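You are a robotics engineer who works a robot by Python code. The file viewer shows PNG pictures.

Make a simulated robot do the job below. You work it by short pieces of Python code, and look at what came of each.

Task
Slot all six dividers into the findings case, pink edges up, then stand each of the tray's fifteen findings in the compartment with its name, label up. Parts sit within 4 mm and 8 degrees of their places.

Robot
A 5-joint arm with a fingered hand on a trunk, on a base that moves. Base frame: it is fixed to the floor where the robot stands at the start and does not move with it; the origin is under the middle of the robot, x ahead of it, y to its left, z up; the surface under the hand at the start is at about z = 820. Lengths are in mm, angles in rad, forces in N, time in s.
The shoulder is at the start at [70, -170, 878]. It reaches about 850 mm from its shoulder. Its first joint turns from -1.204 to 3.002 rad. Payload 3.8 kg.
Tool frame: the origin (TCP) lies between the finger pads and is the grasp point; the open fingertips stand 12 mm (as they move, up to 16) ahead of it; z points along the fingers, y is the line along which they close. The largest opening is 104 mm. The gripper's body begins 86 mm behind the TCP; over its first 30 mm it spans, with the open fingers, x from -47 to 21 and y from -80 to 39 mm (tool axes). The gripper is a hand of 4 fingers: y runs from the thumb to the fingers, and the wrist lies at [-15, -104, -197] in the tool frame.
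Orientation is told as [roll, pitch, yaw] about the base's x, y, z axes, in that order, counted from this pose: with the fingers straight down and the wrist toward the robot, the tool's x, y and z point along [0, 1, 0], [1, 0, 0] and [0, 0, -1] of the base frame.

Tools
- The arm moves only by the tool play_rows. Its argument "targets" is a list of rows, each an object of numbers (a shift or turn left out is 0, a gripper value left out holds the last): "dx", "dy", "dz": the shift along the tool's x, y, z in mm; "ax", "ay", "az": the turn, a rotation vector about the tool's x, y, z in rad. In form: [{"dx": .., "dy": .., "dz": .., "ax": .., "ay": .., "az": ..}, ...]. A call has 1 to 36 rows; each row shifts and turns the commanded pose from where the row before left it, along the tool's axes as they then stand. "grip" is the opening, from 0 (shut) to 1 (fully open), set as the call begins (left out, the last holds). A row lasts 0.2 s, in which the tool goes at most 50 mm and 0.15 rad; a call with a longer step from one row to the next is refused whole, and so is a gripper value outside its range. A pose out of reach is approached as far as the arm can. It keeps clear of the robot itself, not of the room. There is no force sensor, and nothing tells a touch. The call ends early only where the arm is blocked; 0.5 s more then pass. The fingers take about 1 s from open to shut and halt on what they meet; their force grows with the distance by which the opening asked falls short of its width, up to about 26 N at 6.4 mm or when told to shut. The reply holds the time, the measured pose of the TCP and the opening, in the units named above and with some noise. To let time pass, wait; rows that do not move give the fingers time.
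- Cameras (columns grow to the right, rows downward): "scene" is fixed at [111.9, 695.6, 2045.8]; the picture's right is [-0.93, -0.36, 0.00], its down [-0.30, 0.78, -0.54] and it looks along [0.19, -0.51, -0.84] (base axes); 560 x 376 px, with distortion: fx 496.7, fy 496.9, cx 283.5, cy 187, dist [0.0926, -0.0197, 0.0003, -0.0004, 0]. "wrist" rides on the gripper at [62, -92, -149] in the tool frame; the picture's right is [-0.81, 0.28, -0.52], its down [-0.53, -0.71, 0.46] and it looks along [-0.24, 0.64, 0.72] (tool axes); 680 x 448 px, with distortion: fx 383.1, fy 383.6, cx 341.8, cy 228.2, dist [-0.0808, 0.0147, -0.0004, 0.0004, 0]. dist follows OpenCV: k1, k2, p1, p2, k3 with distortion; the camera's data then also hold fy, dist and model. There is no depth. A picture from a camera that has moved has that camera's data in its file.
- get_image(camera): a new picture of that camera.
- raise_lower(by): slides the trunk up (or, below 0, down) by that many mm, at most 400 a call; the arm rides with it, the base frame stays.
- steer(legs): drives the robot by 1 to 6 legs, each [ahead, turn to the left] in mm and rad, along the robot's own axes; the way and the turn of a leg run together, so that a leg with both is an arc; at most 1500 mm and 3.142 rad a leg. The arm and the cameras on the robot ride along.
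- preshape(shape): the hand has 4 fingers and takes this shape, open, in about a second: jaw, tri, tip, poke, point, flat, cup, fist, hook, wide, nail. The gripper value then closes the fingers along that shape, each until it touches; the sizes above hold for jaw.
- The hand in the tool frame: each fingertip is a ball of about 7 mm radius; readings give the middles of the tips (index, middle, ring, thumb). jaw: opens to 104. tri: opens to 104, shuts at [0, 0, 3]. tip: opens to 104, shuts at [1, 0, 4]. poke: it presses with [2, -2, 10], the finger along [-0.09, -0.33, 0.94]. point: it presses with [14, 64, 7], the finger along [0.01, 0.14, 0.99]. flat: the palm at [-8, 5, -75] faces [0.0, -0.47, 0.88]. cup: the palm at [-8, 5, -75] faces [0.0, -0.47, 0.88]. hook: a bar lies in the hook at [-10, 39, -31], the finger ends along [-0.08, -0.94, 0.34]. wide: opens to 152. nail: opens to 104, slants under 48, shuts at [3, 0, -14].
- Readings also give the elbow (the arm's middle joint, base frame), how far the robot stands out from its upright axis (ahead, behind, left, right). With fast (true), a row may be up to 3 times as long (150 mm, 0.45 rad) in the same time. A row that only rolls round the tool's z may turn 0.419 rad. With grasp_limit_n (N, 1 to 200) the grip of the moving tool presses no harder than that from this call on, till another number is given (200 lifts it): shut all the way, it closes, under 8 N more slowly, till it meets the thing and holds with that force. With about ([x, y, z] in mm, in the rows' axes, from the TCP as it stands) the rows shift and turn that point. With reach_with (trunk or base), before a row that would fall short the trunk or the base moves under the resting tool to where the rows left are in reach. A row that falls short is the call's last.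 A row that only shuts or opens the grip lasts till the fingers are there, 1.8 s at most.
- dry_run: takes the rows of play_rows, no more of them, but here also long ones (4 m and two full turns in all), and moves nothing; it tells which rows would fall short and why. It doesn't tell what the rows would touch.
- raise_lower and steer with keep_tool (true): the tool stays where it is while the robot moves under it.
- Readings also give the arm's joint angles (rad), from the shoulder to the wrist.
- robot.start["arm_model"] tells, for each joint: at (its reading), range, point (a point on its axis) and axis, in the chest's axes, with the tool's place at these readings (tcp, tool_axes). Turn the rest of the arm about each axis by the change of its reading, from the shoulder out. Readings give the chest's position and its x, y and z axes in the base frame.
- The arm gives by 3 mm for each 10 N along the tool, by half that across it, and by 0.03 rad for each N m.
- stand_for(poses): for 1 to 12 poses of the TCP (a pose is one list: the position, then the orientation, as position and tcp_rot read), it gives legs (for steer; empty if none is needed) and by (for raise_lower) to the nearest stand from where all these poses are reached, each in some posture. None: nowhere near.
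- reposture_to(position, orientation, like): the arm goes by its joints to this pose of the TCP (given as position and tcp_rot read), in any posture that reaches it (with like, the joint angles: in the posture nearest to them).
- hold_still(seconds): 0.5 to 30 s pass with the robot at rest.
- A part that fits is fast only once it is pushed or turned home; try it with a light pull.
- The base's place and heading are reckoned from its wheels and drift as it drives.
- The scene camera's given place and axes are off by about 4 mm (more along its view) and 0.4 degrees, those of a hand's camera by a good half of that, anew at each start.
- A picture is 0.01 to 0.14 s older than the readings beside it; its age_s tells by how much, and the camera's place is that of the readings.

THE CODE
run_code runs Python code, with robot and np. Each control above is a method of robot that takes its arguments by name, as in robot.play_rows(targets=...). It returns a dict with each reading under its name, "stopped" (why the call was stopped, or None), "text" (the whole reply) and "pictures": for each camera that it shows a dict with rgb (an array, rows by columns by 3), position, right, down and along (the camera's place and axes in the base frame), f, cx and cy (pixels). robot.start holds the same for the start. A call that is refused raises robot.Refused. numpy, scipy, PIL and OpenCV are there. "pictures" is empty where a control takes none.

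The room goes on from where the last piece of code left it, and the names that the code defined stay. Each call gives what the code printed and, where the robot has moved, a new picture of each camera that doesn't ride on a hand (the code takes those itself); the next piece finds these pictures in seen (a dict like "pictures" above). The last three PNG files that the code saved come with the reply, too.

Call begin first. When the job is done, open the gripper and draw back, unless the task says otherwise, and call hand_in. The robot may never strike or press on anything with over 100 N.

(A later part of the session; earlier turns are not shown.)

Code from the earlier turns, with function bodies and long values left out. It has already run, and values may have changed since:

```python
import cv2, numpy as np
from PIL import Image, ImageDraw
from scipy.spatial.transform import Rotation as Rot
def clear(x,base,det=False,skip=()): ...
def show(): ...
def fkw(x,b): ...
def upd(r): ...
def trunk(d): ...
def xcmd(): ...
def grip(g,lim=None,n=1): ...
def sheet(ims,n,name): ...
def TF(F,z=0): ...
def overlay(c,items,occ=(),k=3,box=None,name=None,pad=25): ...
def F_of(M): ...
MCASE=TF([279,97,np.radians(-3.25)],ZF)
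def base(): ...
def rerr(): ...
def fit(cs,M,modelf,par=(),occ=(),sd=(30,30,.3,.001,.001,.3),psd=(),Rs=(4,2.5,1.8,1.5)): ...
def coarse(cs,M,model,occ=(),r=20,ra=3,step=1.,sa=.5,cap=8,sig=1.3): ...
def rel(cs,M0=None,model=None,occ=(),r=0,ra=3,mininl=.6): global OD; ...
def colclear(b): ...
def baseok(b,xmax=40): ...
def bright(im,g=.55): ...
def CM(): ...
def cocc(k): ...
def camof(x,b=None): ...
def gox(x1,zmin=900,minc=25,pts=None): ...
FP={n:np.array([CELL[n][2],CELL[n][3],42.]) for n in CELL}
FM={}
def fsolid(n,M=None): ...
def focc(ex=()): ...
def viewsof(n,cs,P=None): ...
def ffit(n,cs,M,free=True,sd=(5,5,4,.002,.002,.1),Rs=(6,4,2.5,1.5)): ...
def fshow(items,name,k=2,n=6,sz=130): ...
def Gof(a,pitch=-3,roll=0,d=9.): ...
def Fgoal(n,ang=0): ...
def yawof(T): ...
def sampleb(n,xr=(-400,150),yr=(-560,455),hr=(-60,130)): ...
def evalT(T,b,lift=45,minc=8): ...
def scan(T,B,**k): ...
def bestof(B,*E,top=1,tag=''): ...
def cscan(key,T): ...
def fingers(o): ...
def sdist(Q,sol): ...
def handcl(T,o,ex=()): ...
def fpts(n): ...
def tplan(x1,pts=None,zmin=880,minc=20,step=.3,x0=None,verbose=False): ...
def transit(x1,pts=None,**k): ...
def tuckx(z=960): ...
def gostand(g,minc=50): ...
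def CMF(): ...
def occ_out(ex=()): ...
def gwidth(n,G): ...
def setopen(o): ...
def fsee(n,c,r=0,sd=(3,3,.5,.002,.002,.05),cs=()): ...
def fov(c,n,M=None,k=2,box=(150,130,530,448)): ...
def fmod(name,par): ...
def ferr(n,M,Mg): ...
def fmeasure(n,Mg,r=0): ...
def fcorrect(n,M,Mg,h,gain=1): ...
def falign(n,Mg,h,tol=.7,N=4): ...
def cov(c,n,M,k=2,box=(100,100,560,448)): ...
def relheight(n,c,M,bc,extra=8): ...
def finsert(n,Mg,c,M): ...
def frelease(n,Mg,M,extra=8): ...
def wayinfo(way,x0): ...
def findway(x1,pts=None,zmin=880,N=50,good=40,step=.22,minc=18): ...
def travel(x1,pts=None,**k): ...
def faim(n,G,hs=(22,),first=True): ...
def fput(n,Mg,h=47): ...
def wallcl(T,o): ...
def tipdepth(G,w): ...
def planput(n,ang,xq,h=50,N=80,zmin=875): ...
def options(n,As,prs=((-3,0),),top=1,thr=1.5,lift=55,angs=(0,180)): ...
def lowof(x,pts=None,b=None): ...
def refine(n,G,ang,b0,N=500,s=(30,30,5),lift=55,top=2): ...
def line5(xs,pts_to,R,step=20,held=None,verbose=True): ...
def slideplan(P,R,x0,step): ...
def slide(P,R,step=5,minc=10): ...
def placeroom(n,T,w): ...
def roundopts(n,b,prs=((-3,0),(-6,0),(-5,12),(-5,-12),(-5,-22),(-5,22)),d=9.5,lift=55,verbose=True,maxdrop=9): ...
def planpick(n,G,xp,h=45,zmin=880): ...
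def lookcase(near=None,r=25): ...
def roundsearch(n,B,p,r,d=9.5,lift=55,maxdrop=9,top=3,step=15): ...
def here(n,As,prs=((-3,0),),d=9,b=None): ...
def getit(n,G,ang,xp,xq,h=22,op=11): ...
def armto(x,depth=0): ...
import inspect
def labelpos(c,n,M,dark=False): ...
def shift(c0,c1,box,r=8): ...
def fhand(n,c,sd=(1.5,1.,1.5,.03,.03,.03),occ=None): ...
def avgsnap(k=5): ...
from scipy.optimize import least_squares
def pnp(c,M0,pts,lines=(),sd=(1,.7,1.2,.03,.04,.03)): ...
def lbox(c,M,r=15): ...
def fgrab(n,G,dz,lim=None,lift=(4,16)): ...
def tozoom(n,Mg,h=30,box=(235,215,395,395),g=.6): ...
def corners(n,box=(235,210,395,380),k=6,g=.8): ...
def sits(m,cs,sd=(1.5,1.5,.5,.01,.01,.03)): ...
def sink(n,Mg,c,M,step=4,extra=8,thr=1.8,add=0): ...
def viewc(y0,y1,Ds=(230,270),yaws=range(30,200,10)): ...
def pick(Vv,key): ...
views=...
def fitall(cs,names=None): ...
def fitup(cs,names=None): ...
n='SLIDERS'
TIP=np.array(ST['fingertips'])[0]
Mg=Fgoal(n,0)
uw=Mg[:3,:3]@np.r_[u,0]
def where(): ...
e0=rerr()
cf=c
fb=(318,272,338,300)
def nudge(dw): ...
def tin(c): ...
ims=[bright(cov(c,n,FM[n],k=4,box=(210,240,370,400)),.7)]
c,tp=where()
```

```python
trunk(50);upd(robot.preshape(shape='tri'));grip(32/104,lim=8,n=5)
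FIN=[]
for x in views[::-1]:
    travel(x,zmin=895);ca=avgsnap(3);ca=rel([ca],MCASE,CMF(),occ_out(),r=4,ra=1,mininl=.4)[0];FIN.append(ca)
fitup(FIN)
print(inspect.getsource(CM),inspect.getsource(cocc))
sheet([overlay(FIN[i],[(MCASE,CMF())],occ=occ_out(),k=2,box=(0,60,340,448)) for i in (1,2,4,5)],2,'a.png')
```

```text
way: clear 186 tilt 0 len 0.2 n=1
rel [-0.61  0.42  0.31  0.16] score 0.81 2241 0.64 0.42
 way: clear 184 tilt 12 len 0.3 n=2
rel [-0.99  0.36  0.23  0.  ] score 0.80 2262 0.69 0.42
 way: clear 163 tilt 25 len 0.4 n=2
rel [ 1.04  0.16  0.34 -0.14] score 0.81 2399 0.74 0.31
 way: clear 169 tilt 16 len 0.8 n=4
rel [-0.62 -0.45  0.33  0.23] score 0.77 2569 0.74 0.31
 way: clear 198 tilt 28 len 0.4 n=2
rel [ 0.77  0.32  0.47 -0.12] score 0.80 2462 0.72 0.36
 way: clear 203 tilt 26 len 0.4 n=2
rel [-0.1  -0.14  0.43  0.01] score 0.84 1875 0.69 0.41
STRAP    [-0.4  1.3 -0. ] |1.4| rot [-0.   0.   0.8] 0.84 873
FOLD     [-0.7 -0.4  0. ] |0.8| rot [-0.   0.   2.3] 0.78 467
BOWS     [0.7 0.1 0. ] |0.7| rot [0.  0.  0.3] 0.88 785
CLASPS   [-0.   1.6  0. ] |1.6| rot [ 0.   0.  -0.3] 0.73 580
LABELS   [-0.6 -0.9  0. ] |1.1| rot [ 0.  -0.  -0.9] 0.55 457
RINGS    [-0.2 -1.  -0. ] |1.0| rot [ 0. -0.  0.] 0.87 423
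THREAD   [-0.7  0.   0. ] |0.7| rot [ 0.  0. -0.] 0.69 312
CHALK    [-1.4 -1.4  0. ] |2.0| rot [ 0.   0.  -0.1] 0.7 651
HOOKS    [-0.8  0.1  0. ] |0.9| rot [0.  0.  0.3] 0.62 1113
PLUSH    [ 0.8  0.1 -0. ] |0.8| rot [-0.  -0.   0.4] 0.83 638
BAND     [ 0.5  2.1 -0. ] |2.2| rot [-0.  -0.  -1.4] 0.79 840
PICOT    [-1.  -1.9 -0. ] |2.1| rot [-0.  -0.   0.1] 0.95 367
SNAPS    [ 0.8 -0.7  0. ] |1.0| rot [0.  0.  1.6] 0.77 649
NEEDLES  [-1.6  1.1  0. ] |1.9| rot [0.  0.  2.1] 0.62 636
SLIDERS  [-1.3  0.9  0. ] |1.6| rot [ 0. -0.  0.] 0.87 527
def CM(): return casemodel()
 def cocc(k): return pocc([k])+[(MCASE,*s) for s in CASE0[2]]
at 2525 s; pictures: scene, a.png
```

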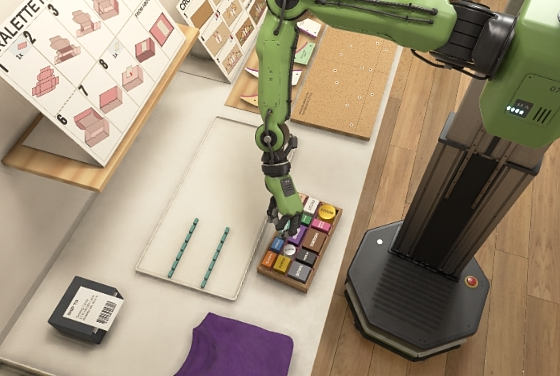

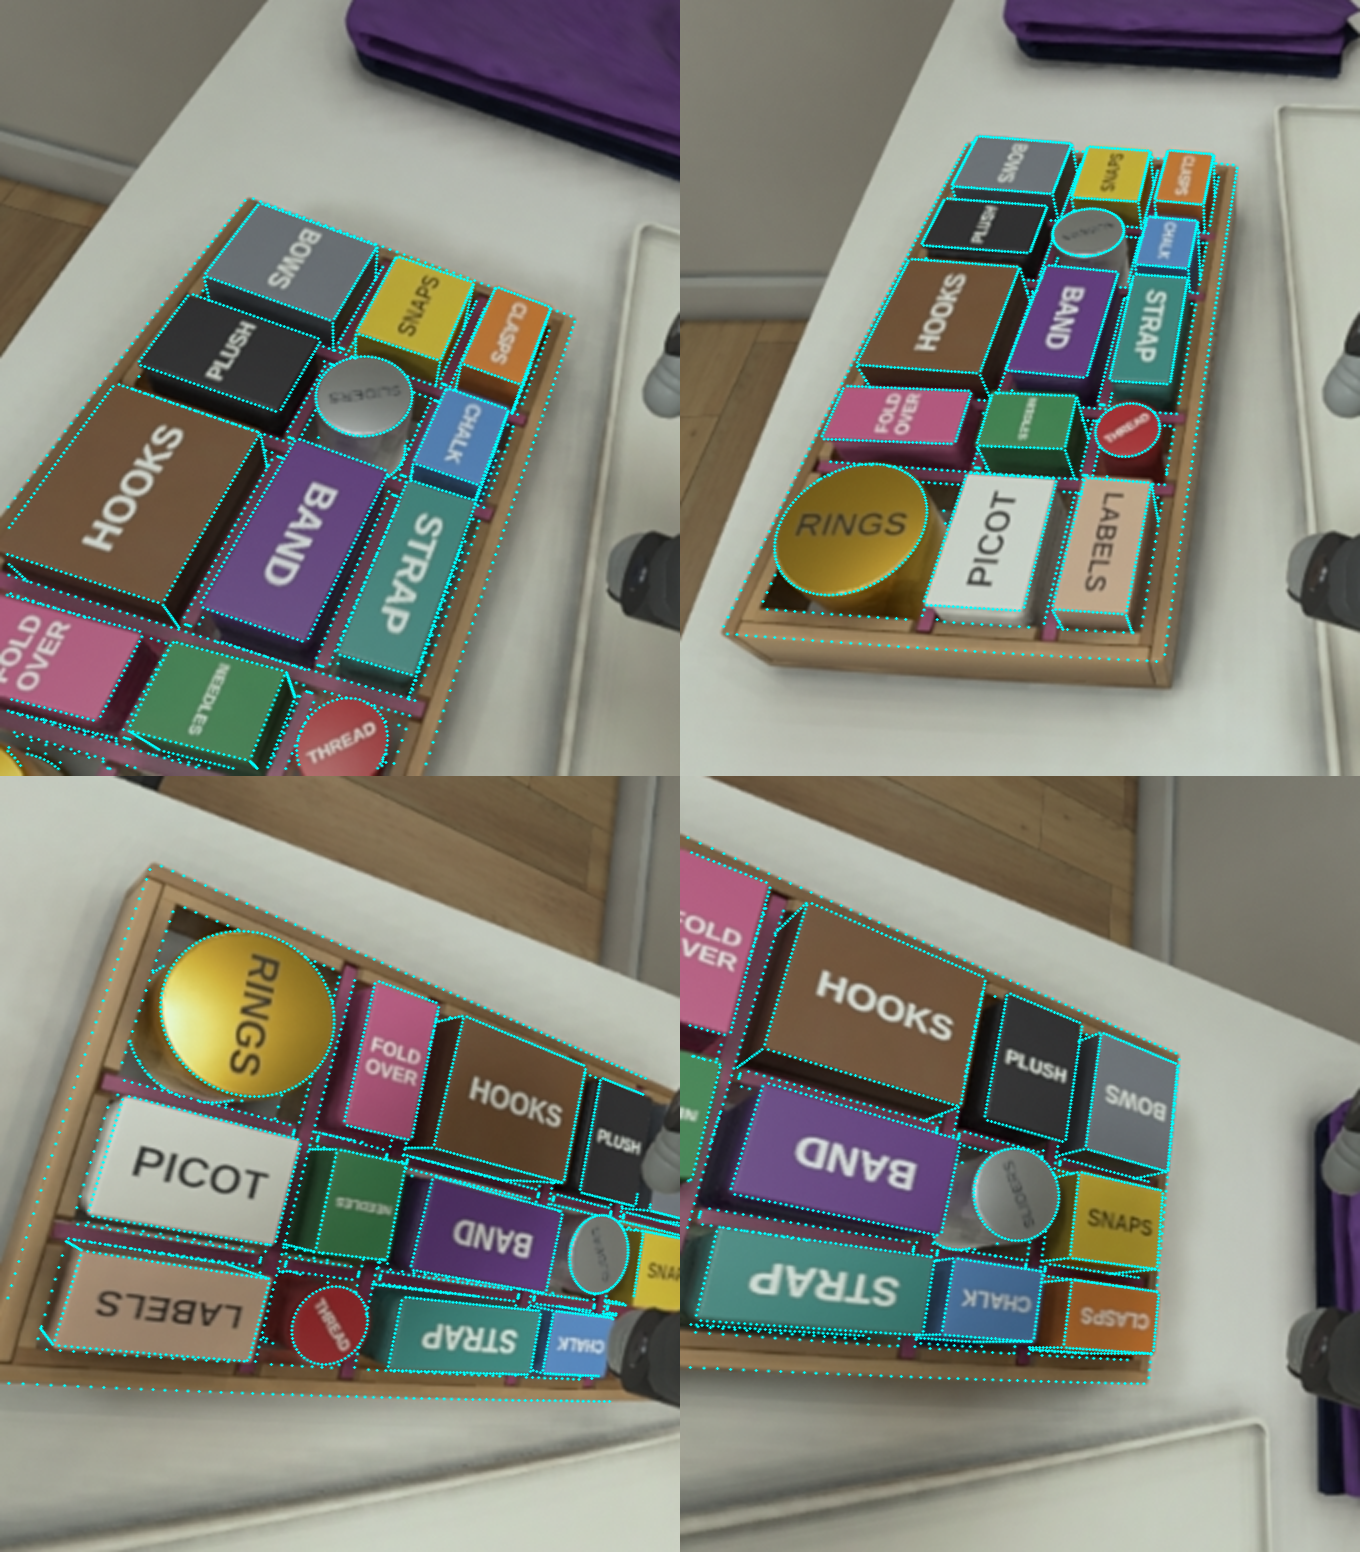

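```python
x1=tuckx(1010);print(x1.round(2),fkw(x1,base())[0].round())
transit(x1,zmin=905);upd(robot.preshape(shape='jaw'));grip(1.,n=5)
b=base();print(b,colclear(b))
g=(b[0]+np.cos(b[2])*-200,b[1]+np.sin(b[2])*-200,np.degrees(b[2]));print(g,baseok(np.array([g[0],g[1],b[2]]),150));show()
s0=robot.start['pictures']['scene']['rgb'];s1=robot.get_image(camera='scene')['pictures']['scene']['rgb']
sheet([cv2.resize(s,None,fx=1.6,fy=1.6,interpolation=cv2.INTER_CUBIC) for s in (s0,s1)],2,'a.png')
```

```text
[  -0.99    1.64    2.06   -0.13    1.13 1445.53] [ 250.   80. 1010.]
(np.float64(-110.78458237803719), np.float64(-205.58762894673188), np.float64(1.4705310673057468)) 156.41843938151143
(np.float64(-130.80405186364666), np.float64(-404.58315864907155), np.float64(84.2552237994877)) True
tcp [ 250.698   78.159 1010.4  ] rpy [  0.1   0.  124.3] open 102.6 base [-110.8 -205.6   84.3] q [  -0.995    1.637    2.054   -0.127    1.131 1446.   ] t 2530.4
at 2530 s; pictures: scene, a.png
```

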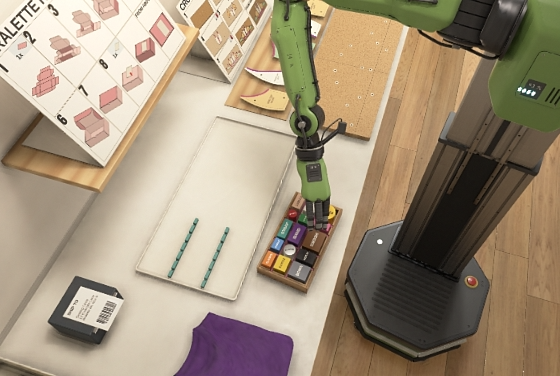

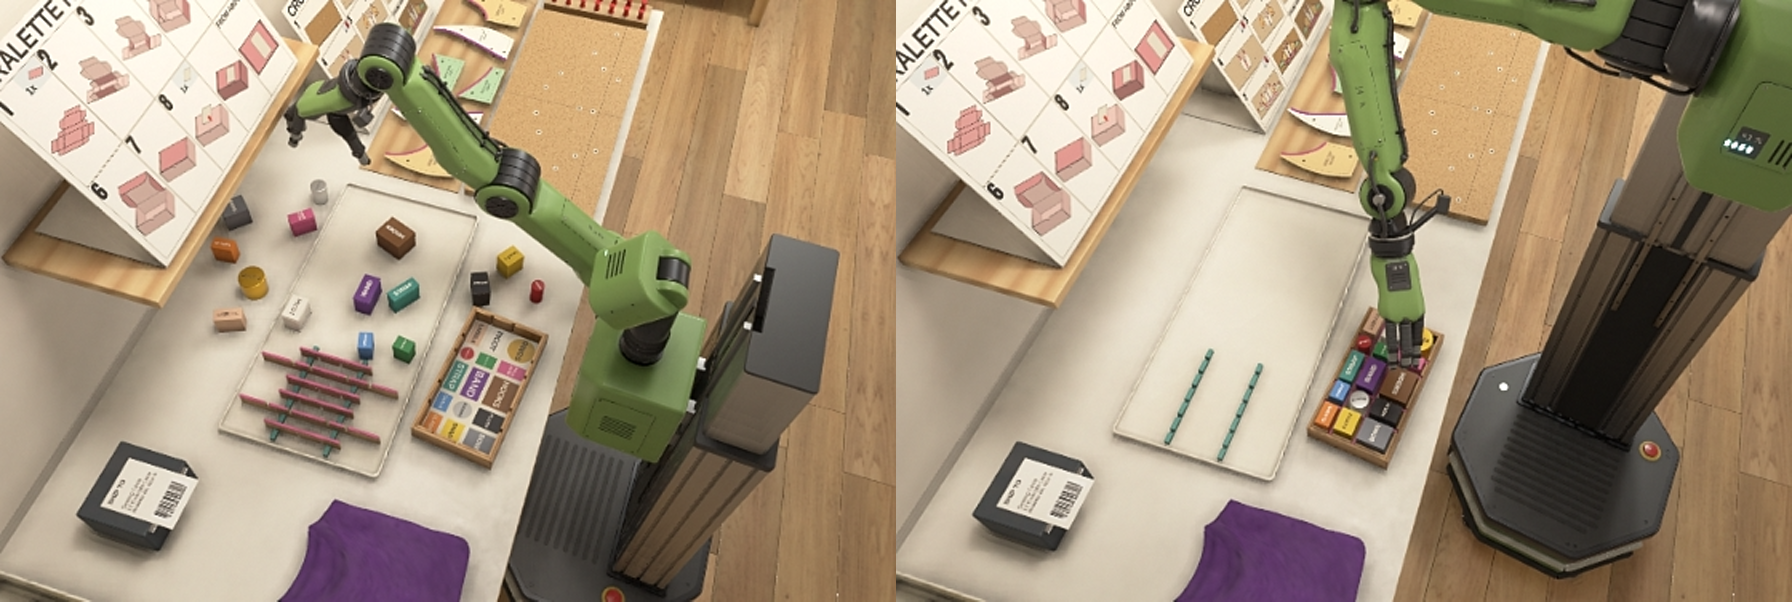

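```python
print(clear(xcmd(),np.array([g[0],g[1],b[2]])),colclear(np.array([g[0],g[1],b[2]])))
r=upd(robot.steer(legs=[[-200,0]]));upd(robot.hold_still(seconds=2));show()
s1=robot.get_image(camera='scene')['pictures']['scene']['rgb'];Image.fromarray(cv2.resize(s1[170:310,230:370],None,fx=6,fy=6,interpolation=cv2.INTER_CUBIC)).save('a.png')
```

```text
268.87353843238975 186.3876853522379
tcp [ 231.197 -123.012 1010.7  ] rpy [  0.1  -0.1 124. ] open 102.6 base [-112.2 -218.9   84.2] q [  -0.995    1.637    2.054   -0.127    1.131 1446.   ] t 2534.2
at 2534 s; pictures: scene, a.png
```

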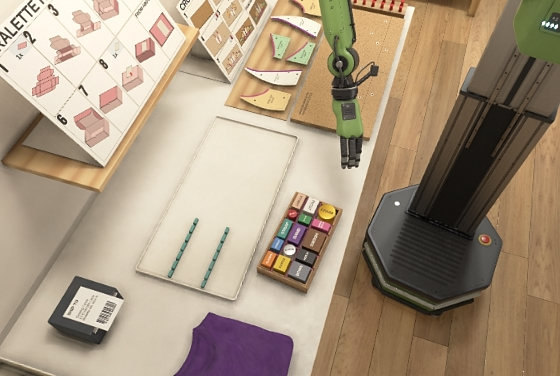

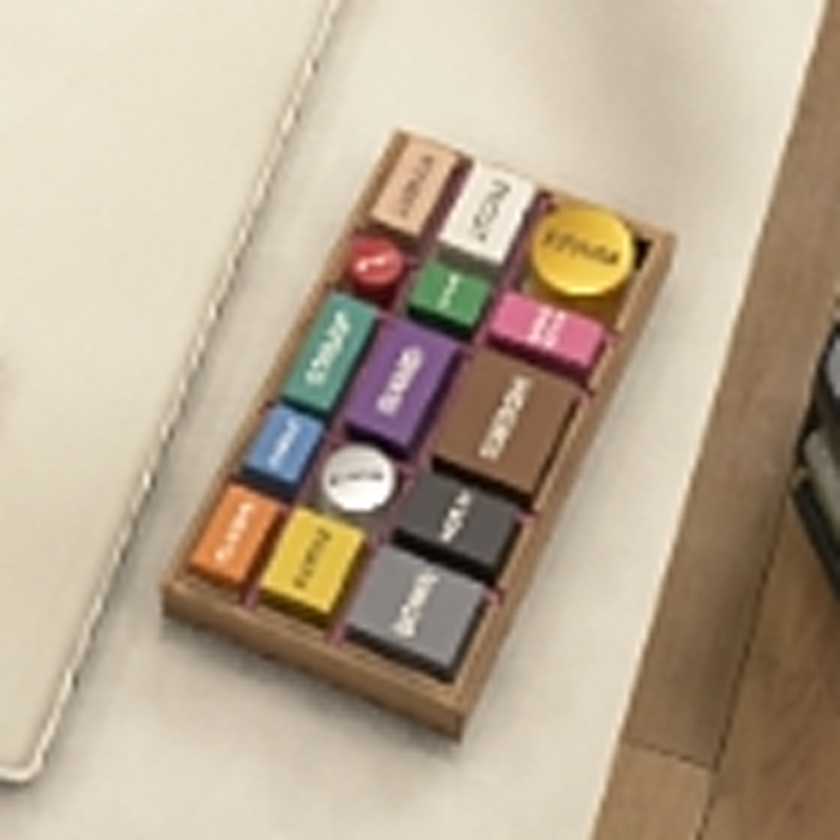

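Request:
hand_in()

```text
Handed in.
```

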